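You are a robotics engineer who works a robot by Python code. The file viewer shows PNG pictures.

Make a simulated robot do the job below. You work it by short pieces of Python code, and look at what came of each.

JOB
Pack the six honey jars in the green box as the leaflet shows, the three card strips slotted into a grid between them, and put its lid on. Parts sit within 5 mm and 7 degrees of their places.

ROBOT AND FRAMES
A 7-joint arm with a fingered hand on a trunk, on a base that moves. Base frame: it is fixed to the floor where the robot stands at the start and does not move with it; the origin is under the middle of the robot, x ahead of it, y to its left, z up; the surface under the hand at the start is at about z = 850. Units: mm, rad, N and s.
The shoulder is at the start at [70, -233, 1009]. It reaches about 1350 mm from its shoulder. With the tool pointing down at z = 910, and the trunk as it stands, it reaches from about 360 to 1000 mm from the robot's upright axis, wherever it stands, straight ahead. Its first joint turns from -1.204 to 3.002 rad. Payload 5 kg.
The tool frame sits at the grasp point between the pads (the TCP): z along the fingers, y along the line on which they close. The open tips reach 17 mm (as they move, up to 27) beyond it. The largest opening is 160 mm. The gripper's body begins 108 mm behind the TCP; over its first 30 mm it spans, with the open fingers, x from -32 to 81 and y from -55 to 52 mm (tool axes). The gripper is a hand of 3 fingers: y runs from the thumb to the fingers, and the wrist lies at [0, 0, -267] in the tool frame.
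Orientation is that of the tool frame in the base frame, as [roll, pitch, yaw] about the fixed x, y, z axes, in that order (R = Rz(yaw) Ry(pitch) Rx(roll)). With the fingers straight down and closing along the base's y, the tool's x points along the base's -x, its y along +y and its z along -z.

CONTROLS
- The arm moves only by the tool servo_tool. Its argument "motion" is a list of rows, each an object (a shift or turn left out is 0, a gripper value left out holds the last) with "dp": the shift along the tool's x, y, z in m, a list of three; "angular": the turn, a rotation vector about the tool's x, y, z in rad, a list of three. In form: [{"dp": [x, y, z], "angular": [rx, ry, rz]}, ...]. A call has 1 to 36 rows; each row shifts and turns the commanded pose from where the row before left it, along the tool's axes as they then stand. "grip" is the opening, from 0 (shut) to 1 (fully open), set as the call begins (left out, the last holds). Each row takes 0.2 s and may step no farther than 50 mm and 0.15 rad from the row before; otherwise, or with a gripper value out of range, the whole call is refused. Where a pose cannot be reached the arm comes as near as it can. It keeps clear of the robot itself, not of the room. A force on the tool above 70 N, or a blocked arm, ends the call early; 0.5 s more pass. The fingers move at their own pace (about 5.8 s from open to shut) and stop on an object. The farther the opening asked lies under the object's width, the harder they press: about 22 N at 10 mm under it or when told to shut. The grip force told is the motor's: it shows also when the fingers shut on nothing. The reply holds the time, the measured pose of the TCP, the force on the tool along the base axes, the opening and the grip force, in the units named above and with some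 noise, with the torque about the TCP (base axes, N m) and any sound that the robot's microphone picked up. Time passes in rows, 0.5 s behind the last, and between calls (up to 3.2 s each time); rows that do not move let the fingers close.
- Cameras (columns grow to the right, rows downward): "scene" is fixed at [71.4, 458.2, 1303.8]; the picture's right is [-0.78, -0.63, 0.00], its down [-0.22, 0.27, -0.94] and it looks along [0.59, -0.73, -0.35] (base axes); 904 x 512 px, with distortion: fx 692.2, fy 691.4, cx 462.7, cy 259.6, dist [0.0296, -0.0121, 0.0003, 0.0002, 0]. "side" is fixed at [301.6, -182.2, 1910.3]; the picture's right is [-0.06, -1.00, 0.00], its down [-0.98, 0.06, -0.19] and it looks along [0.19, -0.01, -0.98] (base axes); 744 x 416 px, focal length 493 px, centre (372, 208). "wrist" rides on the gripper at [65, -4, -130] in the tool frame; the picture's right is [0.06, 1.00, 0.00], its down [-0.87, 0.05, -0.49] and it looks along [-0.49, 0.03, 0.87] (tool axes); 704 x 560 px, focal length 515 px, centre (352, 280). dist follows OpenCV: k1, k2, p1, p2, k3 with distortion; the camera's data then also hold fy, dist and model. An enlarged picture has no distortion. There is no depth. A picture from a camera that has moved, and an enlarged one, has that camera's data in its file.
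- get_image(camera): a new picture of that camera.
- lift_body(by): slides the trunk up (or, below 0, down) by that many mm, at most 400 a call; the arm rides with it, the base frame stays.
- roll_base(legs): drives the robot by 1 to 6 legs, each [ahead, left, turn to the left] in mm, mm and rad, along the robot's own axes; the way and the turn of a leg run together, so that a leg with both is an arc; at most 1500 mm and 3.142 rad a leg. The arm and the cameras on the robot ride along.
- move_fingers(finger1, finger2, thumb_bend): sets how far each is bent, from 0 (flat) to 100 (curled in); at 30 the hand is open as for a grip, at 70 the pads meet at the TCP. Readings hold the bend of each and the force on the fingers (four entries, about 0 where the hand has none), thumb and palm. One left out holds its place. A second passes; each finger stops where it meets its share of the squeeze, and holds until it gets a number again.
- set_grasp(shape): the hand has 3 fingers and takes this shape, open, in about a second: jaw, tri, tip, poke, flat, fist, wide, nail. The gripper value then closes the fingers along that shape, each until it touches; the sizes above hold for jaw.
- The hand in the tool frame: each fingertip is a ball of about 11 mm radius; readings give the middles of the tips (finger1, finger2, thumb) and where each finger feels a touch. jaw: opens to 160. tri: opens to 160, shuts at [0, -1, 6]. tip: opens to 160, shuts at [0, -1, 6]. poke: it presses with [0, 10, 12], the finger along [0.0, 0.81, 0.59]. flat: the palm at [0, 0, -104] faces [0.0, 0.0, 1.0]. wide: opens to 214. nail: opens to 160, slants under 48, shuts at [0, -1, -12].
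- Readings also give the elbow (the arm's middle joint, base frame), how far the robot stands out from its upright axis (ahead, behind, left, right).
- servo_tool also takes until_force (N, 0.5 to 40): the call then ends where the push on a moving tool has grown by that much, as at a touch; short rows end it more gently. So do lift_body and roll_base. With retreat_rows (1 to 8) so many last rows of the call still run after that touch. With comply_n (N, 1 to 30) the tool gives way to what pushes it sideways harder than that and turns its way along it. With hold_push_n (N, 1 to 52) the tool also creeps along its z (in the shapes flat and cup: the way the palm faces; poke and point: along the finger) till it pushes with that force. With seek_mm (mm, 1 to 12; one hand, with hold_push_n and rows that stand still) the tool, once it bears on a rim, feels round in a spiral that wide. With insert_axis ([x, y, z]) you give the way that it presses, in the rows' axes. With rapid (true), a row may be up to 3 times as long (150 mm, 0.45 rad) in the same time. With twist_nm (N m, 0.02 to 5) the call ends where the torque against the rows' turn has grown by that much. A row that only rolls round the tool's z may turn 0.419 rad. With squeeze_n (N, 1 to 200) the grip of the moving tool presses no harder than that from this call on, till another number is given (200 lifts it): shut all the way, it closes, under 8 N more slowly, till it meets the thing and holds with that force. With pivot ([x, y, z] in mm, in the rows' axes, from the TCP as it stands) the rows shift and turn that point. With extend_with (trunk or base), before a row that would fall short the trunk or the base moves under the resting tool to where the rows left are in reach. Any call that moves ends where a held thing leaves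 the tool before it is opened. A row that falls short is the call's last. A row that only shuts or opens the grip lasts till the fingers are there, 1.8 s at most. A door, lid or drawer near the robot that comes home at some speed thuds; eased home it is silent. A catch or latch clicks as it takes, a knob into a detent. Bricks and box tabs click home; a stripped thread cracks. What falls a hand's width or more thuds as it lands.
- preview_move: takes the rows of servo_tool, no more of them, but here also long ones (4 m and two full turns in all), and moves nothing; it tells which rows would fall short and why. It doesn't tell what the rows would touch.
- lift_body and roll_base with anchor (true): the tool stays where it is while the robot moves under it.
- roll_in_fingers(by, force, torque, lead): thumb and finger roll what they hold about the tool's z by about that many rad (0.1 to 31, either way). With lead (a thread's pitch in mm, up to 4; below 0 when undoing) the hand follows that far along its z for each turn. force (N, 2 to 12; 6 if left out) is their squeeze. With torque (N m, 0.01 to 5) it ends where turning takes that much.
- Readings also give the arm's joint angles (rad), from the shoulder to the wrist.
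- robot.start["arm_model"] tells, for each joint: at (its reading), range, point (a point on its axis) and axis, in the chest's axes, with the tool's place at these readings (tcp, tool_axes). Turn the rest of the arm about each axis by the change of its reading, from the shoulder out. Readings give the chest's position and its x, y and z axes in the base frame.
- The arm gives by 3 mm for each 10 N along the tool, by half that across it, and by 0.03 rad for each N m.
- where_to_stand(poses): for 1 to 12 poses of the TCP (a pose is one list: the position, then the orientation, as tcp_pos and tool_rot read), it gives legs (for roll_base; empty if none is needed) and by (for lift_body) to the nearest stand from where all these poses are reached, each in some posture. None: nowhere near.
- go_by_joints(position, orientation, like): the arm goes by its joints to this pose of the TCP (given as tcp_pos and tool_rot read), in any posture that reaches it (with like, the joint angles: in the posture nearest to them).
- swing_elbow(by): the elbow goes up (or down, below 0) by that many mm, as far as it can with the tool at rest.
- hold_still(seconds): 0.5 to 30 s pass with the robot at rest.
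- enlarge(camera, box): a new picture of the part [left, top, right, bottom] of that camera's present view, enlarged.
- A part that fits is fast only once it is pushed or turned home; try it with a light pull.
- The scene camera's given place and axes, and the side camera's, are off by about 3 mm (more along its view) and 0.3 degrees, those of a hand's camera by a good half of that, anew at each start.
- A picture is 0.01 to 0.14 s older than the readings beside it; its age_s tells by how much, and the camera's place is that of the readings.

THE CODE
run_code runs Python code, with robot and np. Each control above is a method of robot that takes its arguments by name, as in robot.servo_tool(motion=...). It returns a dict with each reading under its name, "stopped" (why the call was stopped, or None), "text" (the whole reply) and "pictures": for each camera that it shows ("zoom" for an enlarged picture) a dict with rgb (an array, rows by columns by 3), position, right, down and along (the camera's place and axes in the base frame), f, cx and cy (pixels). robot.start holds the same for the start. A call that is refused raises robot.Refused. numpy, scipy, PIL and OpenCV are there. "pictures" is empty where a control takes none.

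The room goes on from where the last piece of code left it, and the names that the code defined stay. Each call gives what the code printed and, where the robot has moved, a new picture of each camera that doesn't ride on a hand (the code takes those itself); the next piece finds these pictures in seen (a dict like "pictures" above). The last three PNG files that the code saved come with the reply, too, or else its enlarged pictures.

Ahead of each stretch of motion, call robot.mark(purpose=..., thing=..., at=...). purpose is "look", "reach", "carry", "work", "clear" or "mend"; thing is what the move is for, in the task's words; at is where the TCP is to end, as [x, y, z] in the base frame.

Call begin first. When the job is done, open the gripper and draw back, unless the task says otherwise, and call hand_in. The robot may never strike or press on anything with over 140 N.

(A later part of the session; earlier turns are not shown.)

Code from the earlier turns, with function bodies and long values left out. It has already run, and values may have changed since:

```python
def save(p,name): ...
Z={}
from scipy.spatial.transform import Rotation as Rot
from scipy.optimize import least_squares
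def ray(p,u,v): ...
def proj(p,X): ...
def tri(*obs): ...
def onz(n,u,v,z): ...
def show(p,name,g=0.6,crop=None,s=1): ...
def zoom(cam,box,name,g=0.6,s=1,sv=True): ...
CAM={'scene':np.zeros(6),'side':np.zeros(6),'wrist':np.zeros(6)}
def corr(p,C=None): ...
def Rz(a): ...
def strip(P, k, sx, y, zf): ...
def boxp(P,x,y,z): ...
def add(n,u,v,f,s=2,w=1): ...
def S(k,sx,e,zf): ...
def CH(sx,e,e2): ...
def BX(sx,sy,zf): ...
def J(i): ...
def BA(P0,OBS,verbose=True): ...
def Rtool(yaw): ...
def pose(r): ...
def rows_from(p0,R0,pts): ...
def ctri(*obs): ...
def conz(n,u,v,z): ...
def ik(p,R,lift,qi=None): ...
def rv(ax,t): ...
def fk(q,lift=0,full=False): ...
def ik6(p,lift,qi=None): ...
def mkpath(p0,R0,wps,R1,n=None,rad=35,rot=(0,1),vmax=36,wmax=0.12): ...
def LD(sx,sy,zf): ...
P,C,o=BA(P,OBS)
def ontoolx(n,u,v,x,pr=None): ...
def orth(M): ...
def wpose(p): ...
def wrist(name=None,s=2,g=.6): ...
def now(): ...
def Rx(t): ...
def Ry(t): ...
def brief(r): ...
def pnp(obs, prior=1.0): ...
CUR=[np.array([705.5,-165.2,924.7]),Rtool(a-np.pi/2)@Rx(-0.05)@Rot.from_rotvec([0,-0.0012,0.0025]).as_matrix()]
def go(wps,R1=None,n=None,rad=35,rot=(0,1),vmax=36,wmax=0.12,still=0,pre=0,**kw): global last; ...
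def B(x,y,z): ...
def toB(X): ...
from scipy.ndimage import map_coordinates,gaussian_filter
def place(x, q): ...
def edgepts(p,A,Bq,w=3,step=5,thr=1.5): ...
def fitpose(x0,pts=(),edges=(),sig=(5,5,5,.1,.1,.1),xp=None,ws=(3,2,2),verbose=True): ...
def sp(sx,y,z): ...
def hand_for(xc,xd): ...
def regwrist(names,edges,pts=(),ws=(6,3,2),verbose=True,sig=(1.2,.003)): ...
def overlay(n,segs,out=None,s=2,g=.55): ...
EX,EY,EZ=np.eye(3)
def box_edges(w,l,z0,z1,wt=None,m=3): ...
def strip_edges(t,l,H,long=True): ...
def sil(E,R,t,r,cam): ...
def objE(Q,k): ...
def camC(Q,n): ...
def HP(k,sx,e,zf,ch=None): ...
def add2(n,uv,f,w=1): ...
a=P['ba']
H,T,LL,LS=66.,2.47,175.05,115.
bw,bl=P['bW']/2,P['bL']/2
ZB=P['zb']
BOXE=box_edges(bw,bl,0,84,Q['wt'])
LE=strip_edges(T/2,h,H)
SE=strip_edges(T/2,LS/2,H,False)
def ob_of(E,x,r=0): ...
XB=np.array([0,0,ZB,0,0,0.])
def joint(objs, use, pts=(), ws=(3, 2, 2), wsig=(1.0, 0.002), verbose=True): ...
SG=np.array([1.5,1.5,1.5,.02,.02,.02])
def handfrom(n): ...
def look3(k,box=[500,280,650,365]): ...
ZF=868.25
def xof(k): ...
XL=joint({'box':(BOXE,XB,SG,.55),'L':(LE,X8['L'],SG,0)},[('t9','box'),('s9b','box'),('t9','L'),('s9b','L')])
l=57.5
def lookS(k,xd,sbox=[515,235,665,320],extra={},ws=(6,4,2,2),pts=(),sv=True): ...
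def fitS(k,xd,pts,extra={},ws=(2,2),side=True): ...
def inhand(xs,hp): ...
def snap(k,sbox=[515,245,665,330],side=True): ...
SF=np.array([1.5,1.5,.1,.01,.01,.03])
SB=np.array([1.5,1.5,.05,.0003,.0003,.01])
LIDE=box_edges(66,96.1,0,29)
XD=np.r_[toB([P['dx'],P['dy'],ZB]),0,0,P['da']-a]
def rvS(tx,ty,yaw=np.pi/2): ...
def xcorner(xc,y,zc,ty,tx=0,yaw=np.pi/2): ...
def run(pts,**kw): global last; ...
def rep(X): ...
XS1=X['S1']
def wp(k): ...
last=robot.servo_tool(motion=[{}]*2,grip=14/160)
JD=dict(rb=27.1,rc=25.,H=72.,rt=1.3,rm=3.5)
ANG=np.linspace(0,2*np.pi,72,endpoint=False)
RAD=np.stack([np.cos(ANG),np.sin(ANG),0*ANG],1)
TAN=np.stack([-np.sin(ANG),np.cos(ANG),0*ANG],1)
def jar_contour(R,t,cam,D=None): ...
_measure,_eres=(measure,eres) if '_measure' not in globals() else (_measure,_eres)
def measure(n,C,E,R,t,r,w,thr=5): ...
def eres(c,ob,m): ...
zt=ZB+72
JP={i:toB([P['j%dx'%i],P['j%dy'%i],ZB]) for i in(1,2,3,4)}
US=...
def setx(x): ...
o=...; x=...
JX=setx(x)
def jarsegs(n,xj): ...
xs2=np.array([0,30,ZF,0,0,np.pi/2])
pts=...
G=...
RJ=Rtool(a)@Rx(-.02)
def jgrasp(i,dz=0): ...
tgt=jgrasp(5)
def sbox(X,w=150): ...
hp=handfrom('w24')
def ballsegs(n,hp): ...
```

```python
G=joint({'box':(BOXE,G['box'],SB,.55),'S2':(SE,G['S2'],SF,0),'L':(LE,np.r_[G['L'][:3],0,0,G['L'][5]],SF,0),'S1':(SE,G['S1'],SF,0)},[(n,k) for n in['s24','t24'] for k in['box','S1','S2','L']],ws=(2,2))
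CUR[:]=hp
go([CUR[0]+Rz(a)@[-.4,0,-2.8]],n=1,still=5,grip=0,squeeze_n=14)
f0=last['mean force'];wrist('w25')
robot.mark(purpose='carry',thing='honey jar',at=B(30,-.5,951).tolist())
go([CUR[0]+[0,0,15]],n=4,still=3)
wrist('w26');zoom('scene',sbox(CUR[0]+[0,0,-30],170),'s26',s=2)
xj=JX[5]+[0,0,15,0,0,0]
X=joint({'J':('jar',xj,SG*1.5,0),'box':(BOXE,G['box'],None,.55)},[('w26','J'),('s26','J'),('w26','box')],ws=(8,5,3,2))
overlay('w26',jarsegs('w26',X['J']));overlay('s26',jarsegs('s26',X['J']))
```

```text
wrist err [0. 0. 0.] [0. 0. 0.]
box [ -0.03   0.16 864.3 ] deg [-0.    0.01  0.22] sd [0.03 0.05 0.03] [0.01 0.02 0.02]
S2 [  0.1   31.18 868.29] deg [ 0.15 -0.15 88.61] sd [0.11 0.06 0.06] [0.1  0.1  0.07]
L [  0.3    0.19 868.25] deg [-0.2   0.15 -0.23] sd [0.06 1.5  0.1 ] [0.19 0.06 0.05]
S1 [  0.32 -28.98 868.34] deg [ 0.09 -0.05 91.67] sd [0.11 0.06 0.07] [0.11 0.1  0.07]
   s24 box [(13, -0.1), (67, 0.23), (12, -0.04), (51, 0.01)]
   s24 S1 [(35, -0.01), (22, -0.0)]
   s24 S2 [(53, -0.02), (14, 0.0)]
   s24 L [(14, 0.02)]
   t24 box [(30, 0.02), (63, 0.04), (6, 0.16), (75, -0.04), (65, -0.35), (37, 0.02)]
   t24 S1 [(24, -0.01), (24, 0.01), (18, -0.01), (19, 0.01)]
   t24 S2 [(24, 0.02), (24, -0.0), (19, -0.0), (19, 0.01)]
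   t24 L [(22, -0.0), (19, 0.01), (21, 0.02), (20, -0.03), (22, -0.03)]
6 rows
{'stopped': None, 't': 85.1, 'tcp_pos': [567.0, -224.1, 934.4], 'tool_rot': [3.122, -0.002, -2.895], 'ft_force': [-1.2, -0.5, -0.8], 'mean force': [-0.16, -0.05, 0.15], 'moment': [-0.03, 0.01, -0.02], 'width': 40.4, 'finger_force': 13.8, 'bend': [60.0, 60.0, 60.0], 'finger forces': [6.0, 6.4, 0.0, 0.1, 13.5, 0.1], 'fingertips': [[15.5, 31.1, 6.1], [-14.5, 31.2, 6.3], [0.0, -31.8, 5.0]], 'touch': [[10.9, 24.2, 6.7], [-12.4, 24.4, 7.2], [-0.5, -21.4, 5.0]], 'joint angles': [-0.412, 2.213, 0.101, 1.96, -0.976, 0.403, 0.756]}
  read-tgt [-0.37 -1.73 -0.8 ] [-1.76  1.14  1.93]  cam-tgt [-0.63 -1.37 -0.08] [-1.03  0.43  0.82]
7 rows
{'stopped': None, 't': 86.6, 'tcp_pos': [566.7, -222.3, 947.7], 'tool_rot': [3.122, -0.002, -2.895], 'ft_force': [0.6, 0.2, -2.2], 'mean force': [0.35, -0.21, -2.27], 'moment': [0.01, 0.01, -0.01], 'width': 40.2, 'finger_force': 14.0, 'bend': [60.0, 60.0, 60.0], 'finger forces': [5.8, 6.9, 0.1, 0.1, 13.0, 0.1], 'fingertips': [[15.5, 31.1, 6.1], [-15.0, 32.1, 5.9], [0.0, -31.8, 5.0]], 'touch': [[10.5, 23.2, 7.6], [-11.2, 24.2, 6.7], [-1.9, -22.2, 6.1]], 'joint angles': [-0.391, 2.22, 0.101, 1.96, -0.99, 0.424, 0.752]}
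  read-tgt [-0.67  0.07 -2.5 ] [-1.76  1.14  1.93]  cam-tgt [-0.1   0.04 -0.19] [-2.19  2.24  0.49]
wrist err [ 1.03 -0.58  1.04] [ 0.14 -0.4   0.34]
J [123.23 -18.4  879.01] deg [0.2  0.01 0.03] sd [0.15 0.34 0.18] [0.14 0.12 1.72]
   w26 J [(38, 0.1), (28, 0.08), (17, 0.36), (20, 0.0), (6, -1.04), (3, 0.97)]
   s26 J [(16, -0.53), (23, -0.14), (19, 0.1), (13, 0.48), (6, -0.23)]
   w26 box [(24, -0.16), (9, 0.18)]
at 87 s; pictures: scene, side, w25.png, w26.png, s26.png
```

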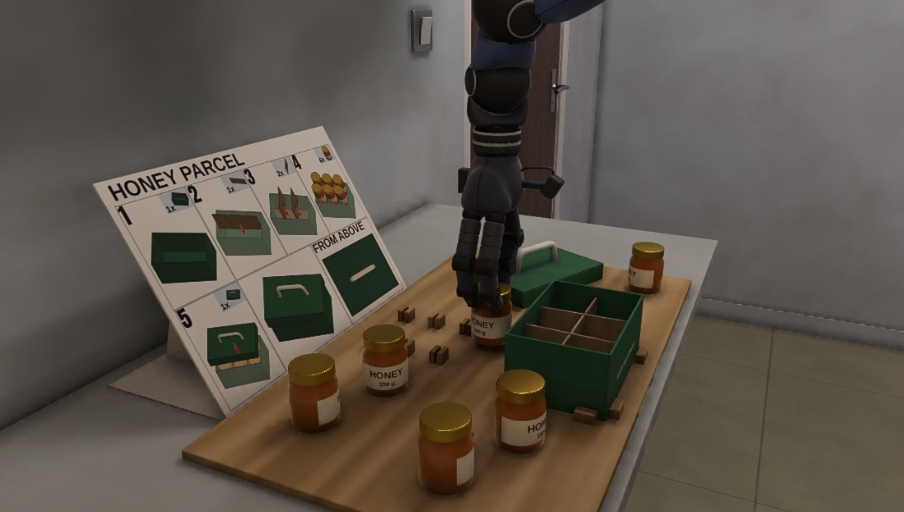

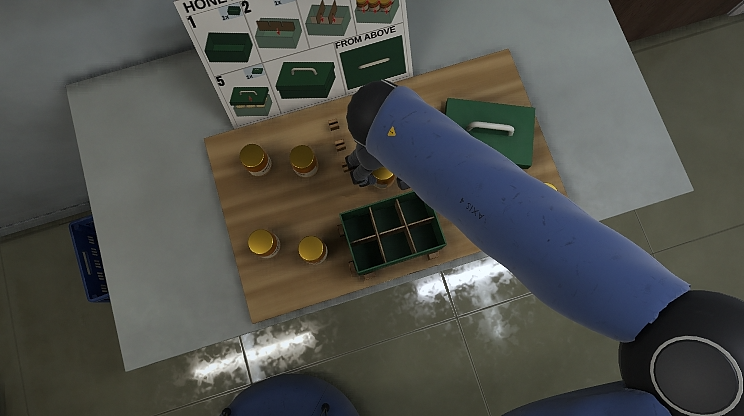

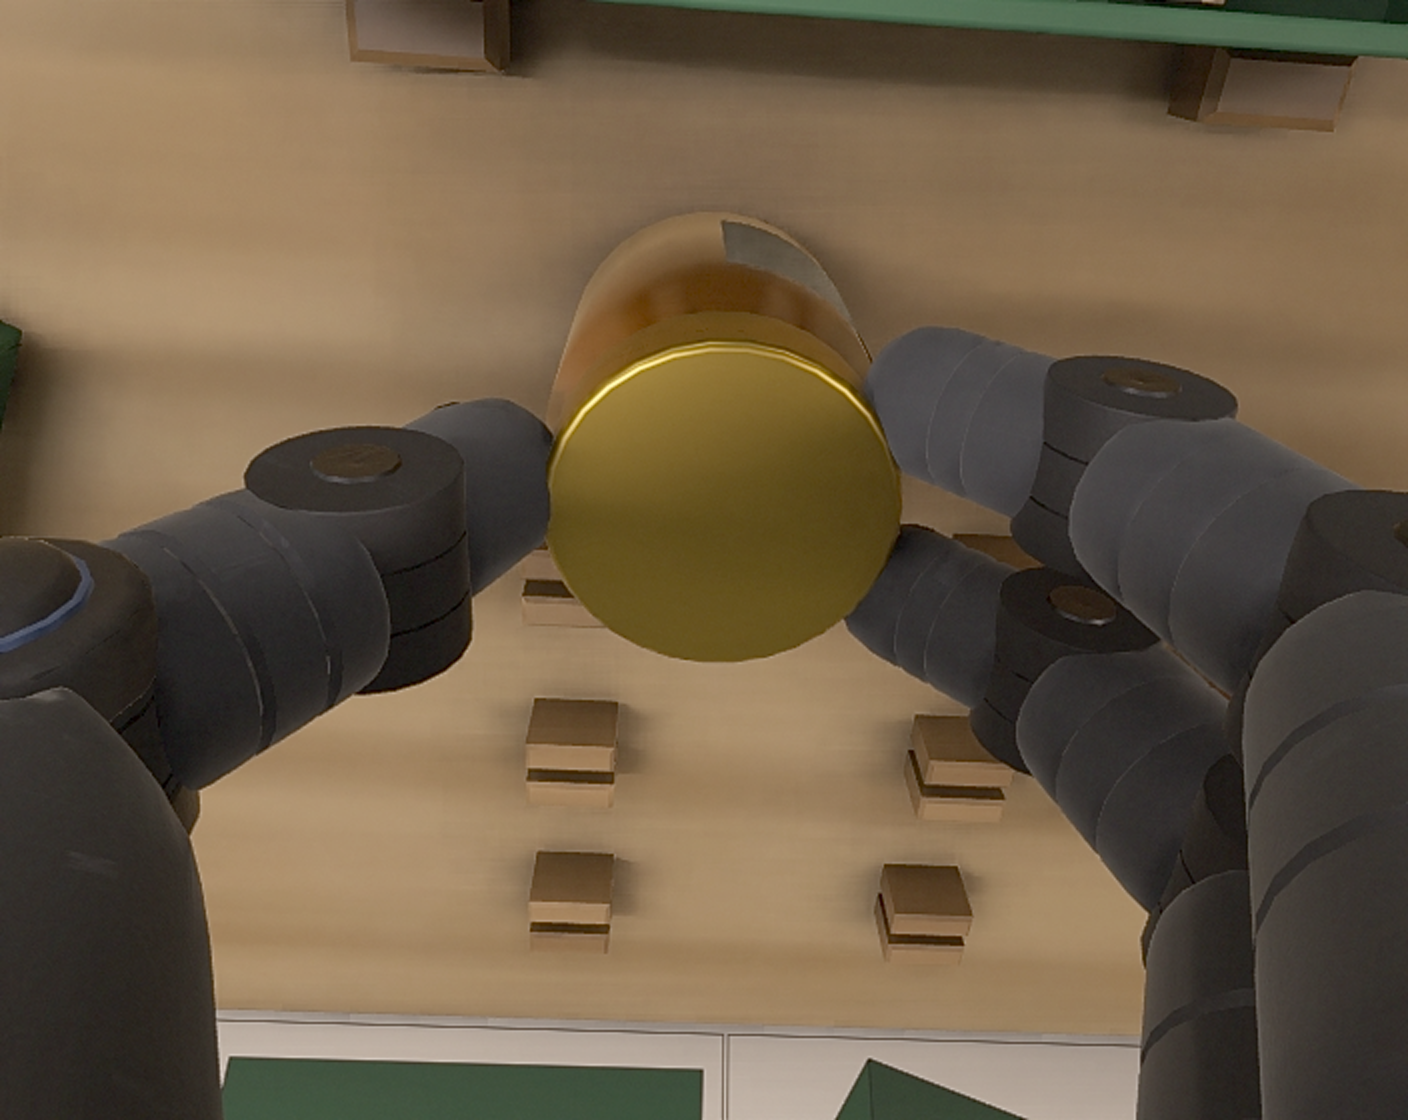

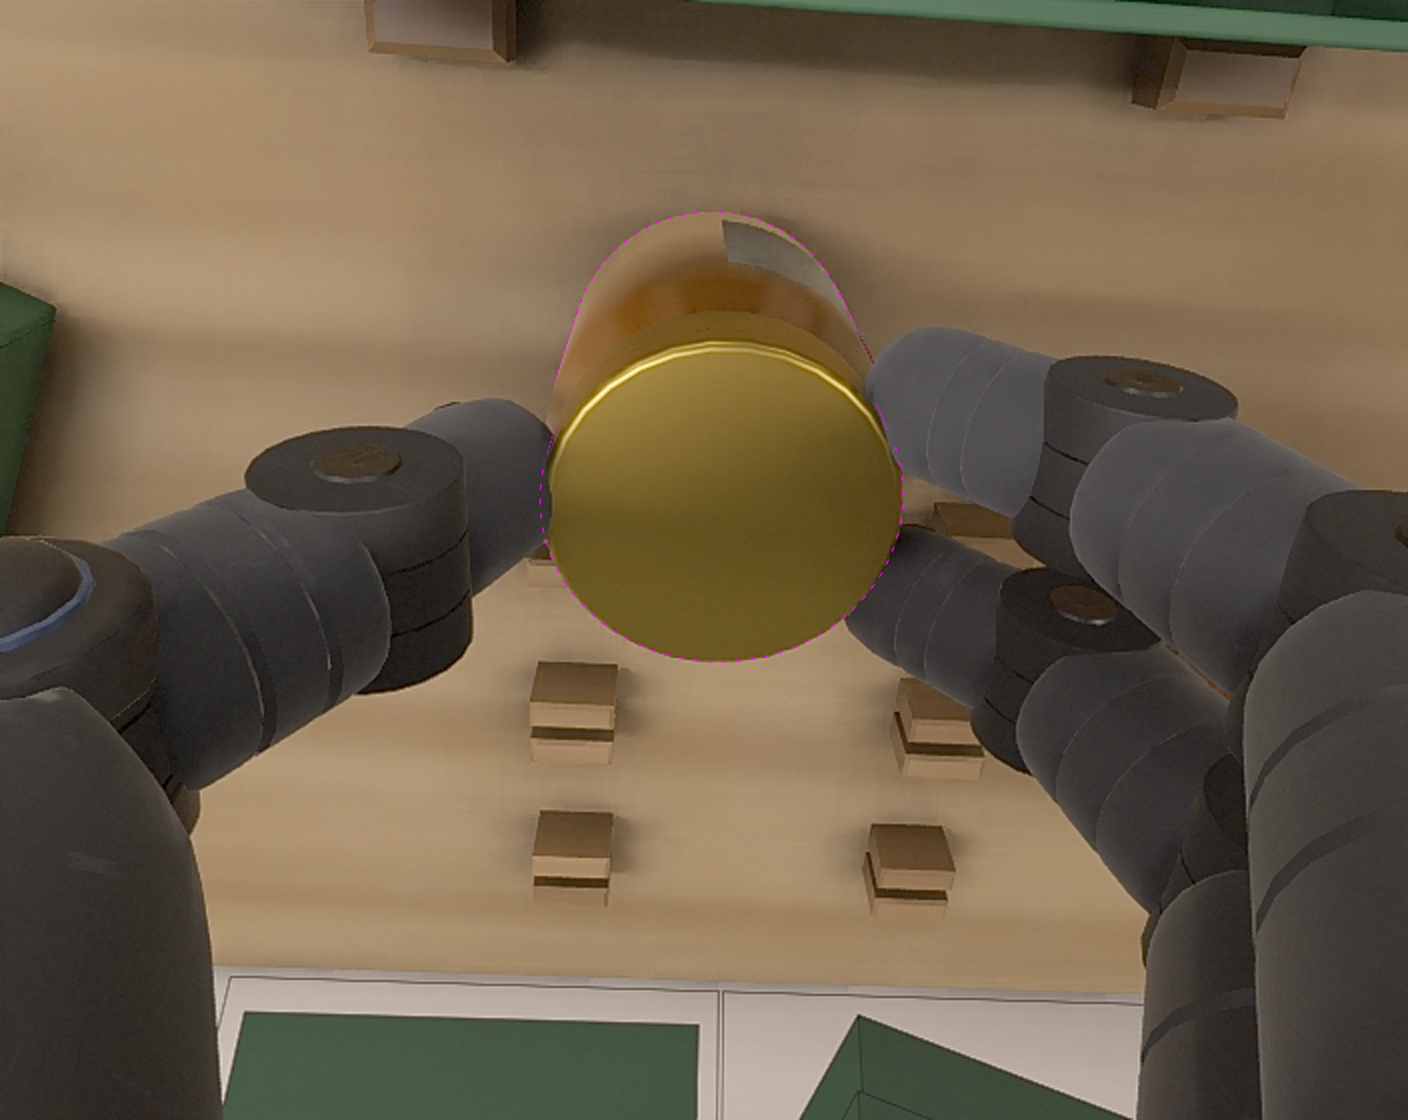

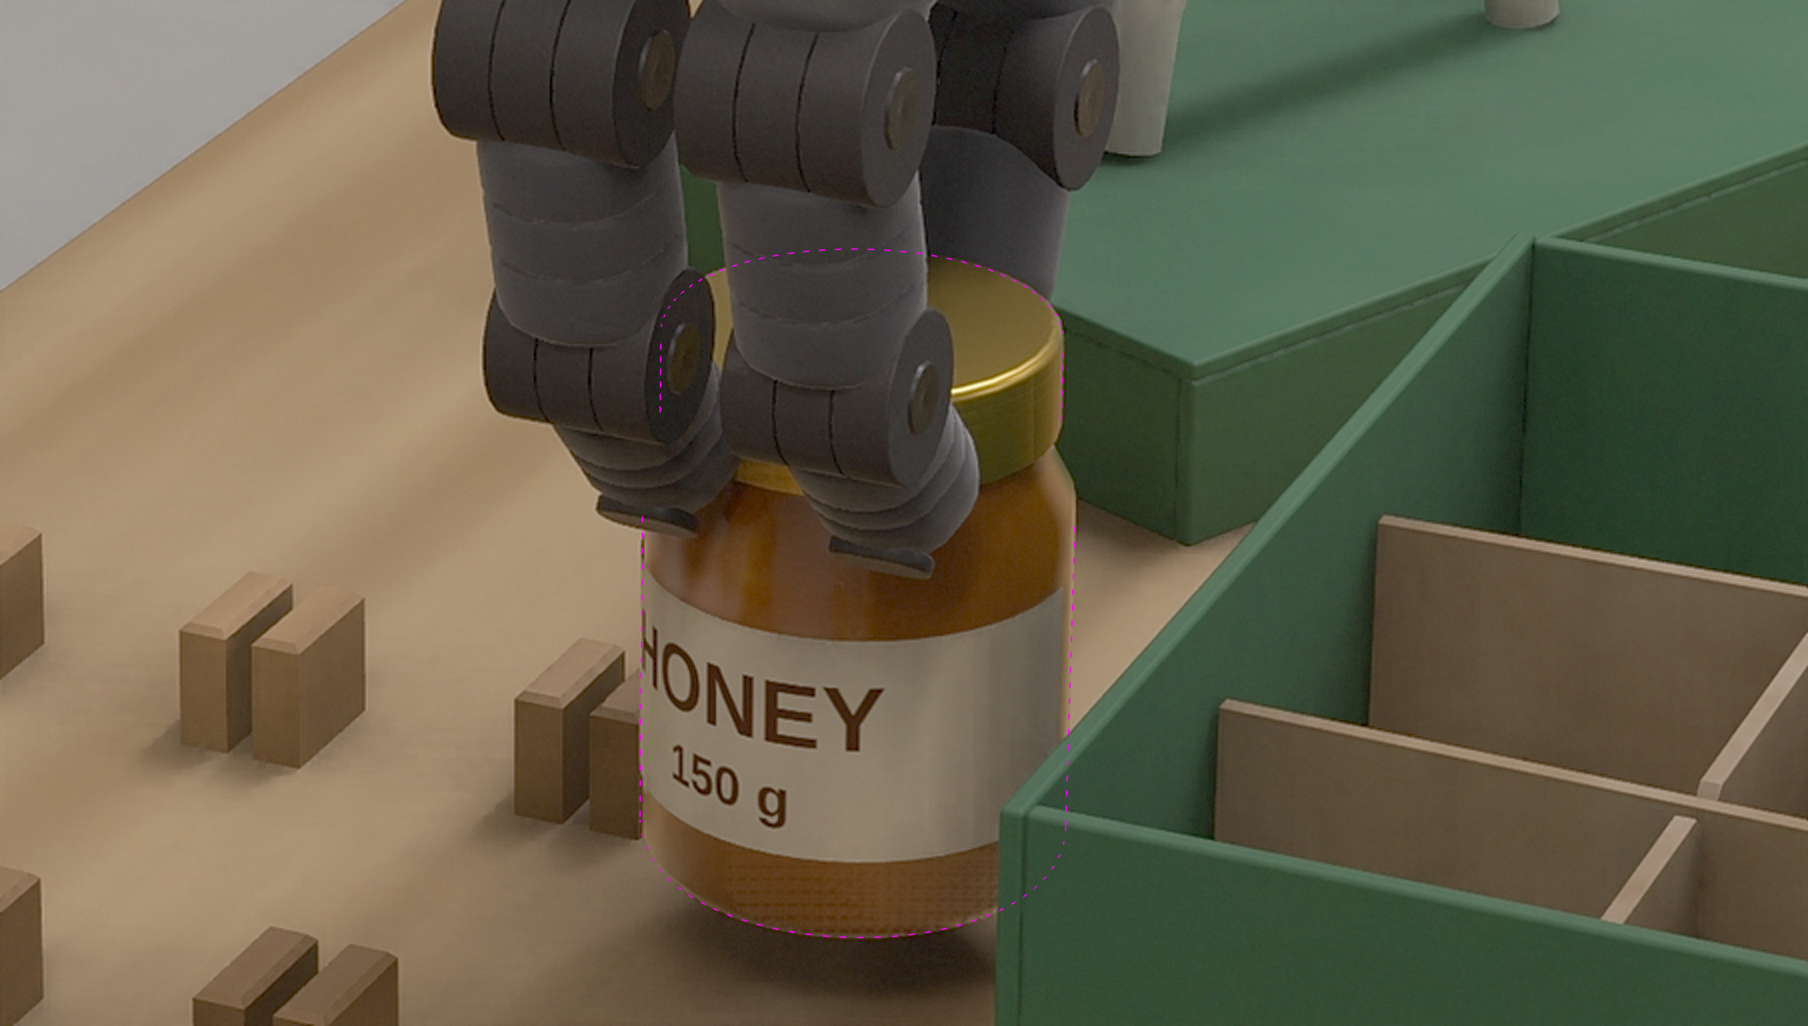

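```python
hp=handfrom('w26');CUR[:]=hp;xj=X['J'].copy();xj[5]=0
JIN=inhand(xj,hp);print('jar in hand',JIN[0],JIN[0]+JIN[1]@[0,0,73.3])
def cell(sx,j,G):
    # limits of the cell at the strips' top; sx=+1 far, j=-1,0,1
    def yof(k): w=[toB(q) for q in place(G[k],[[0,-sx*30,H]])][0];return w[1]
    xl=toB(place(G['L'],[0,60*j,H])[0])[0]+sx*1.25;xw=toB(place(G['box'],[sx*58.5,60*j,70])[0])[0]
    ys=[toB(place(G['box'],[sx*30,-88.5,70])[0])[1]-1.25,yof('S1'),yof('S2'),toB(place(G['box'],[sx*30,88.5,70])[0])[1]+1.25]
    return np.array([(xl+xw)/2,(ys[j+1]+ys[j+2])/2]),np.array([abs(xl-xw),ys[j+2]-ys[j+1]-2.5])
for sx in(1,-1):
    for j in(-1,0,1): print(sx,j,cell(sx,j,G))
c,_=cell(1,0,G)
xd=np.r_[c,ZF+H+2.5,0,0,0]
p1,R1=hand_for(xj,xd)
go([np.r_[CUR[0][:2],p1[2]+33],p1+Rz(a)@[-4,0,33],p1],R1,rad=[25,17],vmax=18)
def xfrom(hp,IN):
    return np.r_[toB(hp[0]+hp[1]@IN[0]),Rot.from_matrix(Rz(a).T@hp[1]@IN[1]).as_rotvec()]
def lookJ(k,xd,others={}):
    w,s='w%d'%k,'s%d'%k
    wrist(w);zoom('scene',sbox(B(*xd[:3])+[0,0,35],170),s,sv=False)
    fixed={'box':(BOXE,G['box'],None,.55),'L':(LE,G['L'],None,0),'S1':(SE,G['S1'],None,0),'S2':(SE,G['S2'],None,0)};fixed.update(others)
    # start from the mean of the commanded and the told camera pose
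    p=Z[w];pc,Rc=wpose(p);pm=(pc+CUR[0])/2;p['position']=np.array(p['position'])+pm-pc
    ob=dict(fixed);ob['J']=('jar',xfrom((pm,Rc),JIN),SG,0)
    X=joint(ob,[(w,k) for k in ob]+[(s,'J')],ws=(3,3,3,2,2))
    hp=handfrom(w);print('hand-CUR',Rz(a).T@(hp[0]-CUR[0]),'jar err',X['J'][:3]-xd[:3],'in hand',inhand(X['J'],hp)[0])
    segs=[]
    for kk in['box','L','S1','S2']:
        A,Bq,ok=sil(*ob_of(fixed[kk][0],G[kk],fixed[kk][3]),corr(p,p['C'])['position']);segs+=[[x,y] for x,y in zip(A[ok],Bq[ok]) if min(x[2],y[2])>930]
    overlay(w,jarsegs(w,X['J'])+segs);overlay(s,jarsegs(s,X['J']))
    X['J'][5]=0
    return X,hp
X,hp=lookJ(27,xd)
```

```text
jar in hand [-0.56  1.15 69.85] [-0.33  2.35 -3.44]
1 -1 (array([ 30.1 , -58.85]), array([57.24, 58.76]))
1 0 (array([30.1 ,  1.01]), array([56.77, 55.95]))
1 1 (array([30.1 , 60.13]), array([56.3 , 57.29]))
-1 -1 (array([-29.65, -59.83]), array([57.26, 57.24]))
-1 0 (array([-29.65,   0.86]), array([57.73, 59.15]))
-1 1 (array([-29.65,  60.74]), array([58.2 , 55.61]))
15 rows
{'stopped': None, 't': 90.2, 'tcp_pos': [472.5, -224.1, 1005.7], 'tool_rot': [3.122, -0.002, -2.895], 'ft_force': [-1.0, -0.4, -2.3], 'moment': [0.0, 0.0, 0.01], 'width': 40.2, 'finger_force': 14.1, 'bend': [60.0, 60.0, 60.0], 'finger forces': [5.9, 6.8, 0.0, 0.1, 13.0, 0.0], 'fingertips': [[15.5, 31.1, 6.1], [-15.0, 32.1, 5.9], [0.0, -31.8, 5.0]], 'touch': [[11.1, 24.4, 7.4], [-11.9, 23.7, 7.2], [-0.9, -21.8, 4.6]], 'joint angles': [-0.101, 2.189, -0.002, 2.159, -1.098, 0.445, 0.799]}
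  read-tgt [ 0.69  0.72 -0.88] [-3.24 -1.11  0.94]  cam-tgt [ 0.65 -0.73  0.09] [-2.13  0.37 -0.26]
wrist err [ 0.6  -0.64  0.32] [-0.5  -0.71  0.52]
J [ 30.12   1.08 935.76] deg [-0.03  0.17  0.05] sd [0.06 0.08 0.06] [0.11 0.08 1.15]
   w27 box [(53, 0.23), (8, -0.29), (37, -0.03)]
   w27 L [(22, 0.02), (22, -0.03), (8, 0.14), (7, 0.13), (27, 0.12), (25, -0.03), (26, -0.12)]
   w27 S1 [(19, 0.13), (18, 0.09), (10, 0.15)]
   w27 S2 [(12, 0.11), (13, -0.07), (21, -0.13)]
   w27 J [(39, -0.02), (24, -0.17), (17, 0.36), (19, -0.24), (6, -0.78)]
   s27 J [(16, -0.72), (35, -0.18), (16, 0.38), (18, 0.52), (6, -0.22)]
hand-CUR [-0.14  0.06 -0.51] jar err [ 0.03  0.08 -0.99] in hand [-0.72  1.03 70.34]
at 90 s; pictures: scene, side, w27.png, s27.png
```

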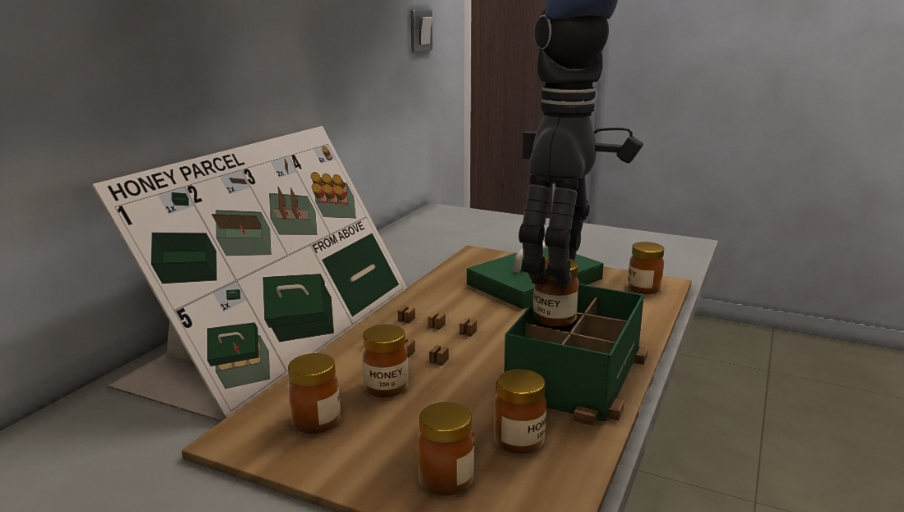

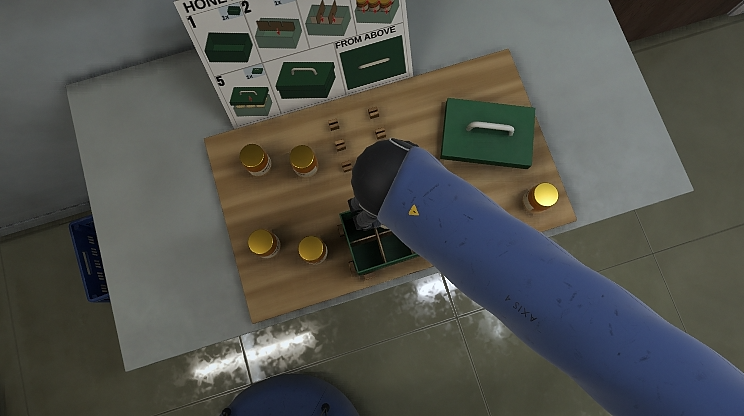

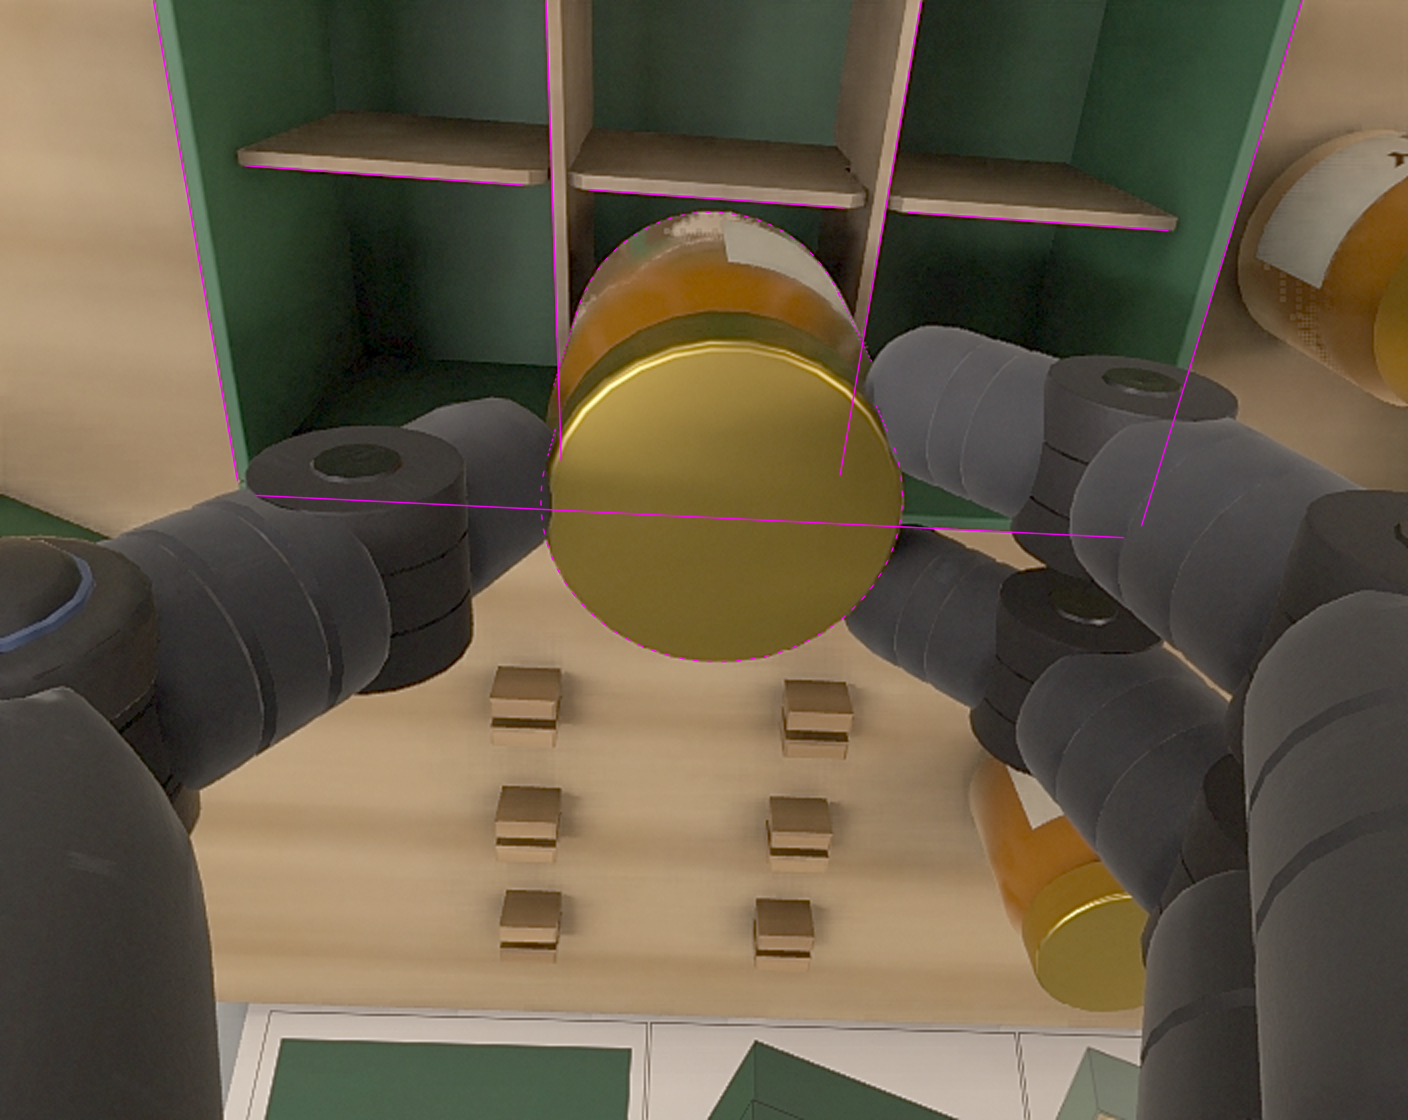

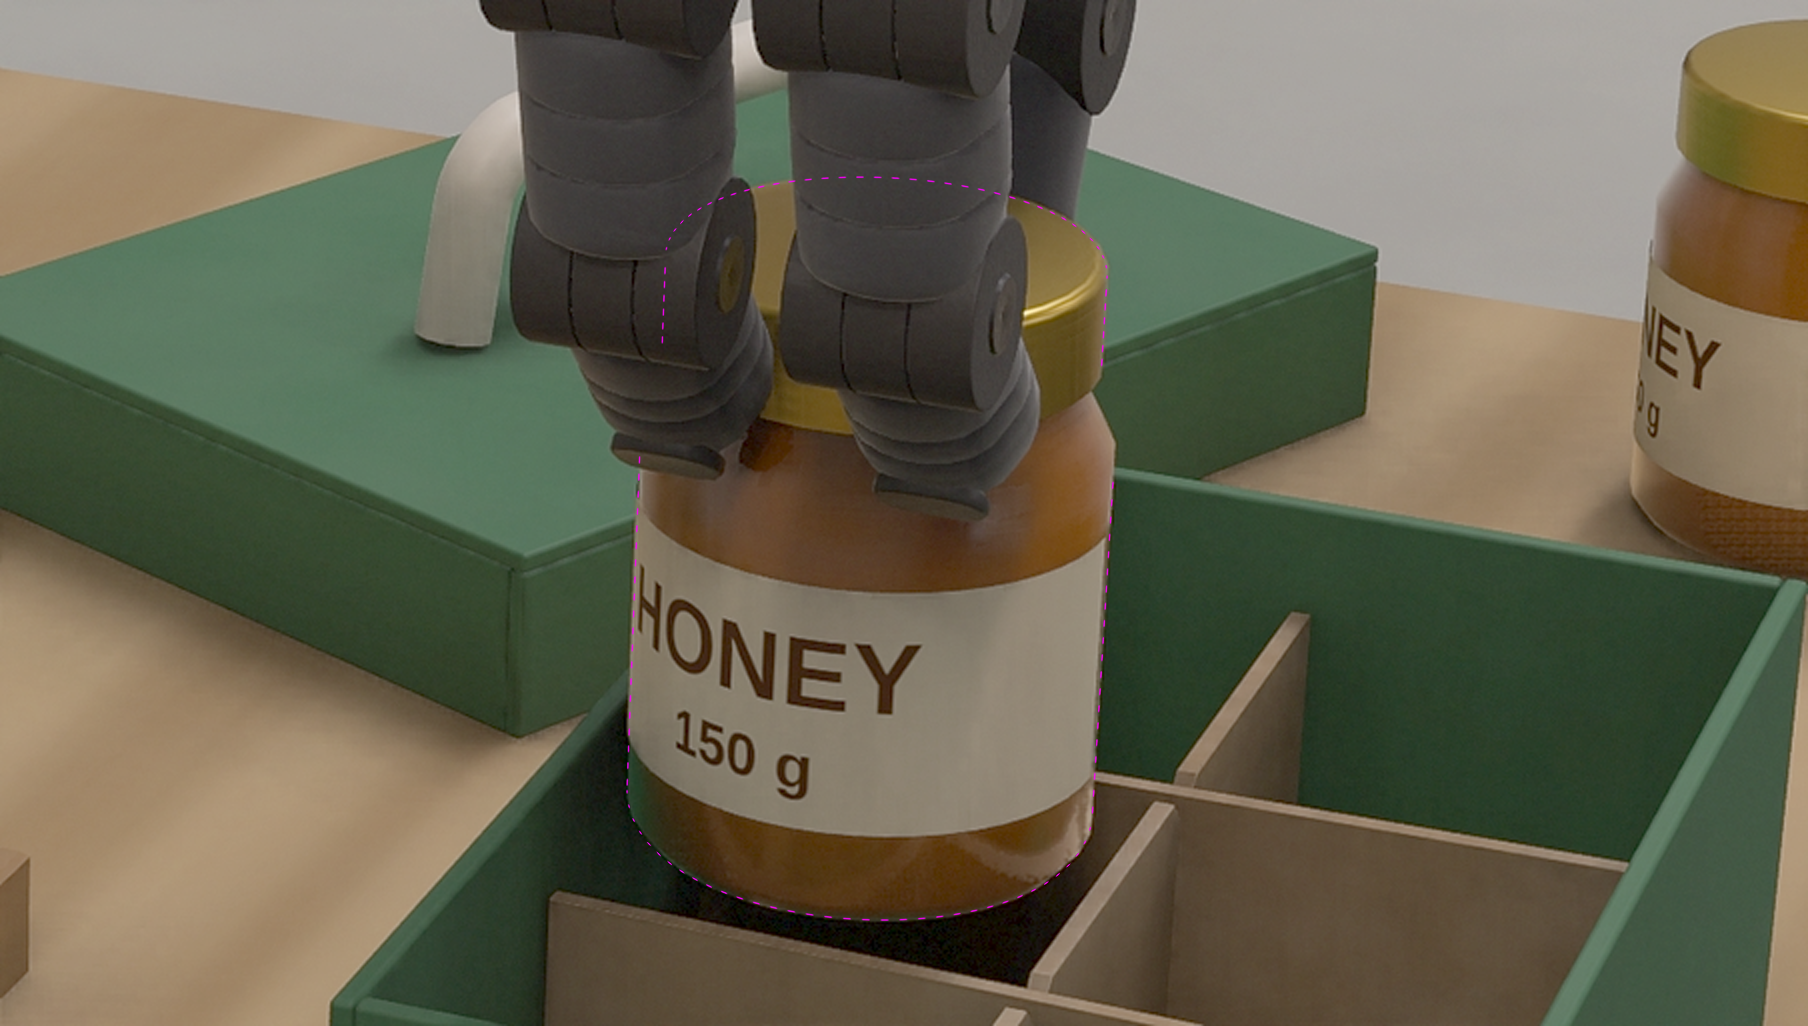

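```python
CUR[:]=hp;JIN=inhand(X['J'],hp)
go([np.r_[CUR[0][:2],947.5]],vmax=5,until_force=2.5)
xd[2]=CUR[0][2]-70.3
X,hp=lookJ(28,xd);print(hp[0])
```

```text
15 rows
{'stopped': "stopped in row 15: the force on the tool changed by as much as was asked; the commanded pose now lies on the row's line, as far along as the tool got", 't': 94.0, 'tcp_pos': [472.2, -225.8, 947.8], 'tool_rot': [3.12, 0.0, -2.895], 'ft_force': [0.1, -0.8, -1.2], 'moment': [0.03, 0.0, 0.01], 'width': 40.0, 'finger_force': 14.1, 'bend': [60.0, 60.0, 60.0], 'finger forces': [6.5, 7.5, 0.0, 0.0, 13.3, 0.0], 'fingertips': [[15.5, 31.1, 6.1], [-14.9, 30.9, 6.2], [0.0, -31.8, 5.0]], 'touch': [[11.7, 24.7, 6.9], [-12.2, 24.8, 6.9], [-0.8, -22.2, 5.1]], 'joint angles': [-0.178, 2.145, -0.019, 2.173, -1.047, 0.347, 0.812], 'stopped in row 15': "the force on the tool changed by as much as was asked; the commanded pose now lies on the row's line, as far along as the tool got"}
  read-tgt [ 0.54 -1.    0.3 ] [-3.44 -2.96  0.36]  cam-tgt [ 0.01 -2.28  0.24] [-1.52  1.16  0.08]
STOPPED stopped in row 15: the force on the tool changed by as much as was asked; the commanded pose now lies on the row's line, as far along as the tool got [ 471.36 -226.5   948.17]
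wrist err [0.76 1.16 0.83] [ 3.06 -2.55 -0.05]
J [ 29.74  -0.22 877.84] deg [ 0.22  0.61 -0.  ] sd [0.13 0.1  0.07] [0.12 0.15 1.15]
   w28 box [(24, 0.13), (36, -0.1)]
   w28 L [(27, 0.26), (22, -0.14), (17, 0.75), (16, 0.39), (38, 0.52), (34, 0.13), (35, -0.28)]
   w28 S1 [(14, 0.74), (25, -0.46), (11, 1.78)]
   w28 S2 []
   w28 J [(39, -0.08), (9, -0.26), (20, 0.0), (20, 0.07), (6, -0.88), (1, 1.25)]
   s28 J [(16, 0.1), (2, -0.31), (6, -0.54)]
hand-CUR [ 1.07  0.14 -0.56] jar err [-0.36 -1.23 -0.03] in hand [-0.24  1.23 69.8 ]
[ 472.37 -226.1   947.61]
at 94 s; pictures: scene, side, w28.png, s28.png
```

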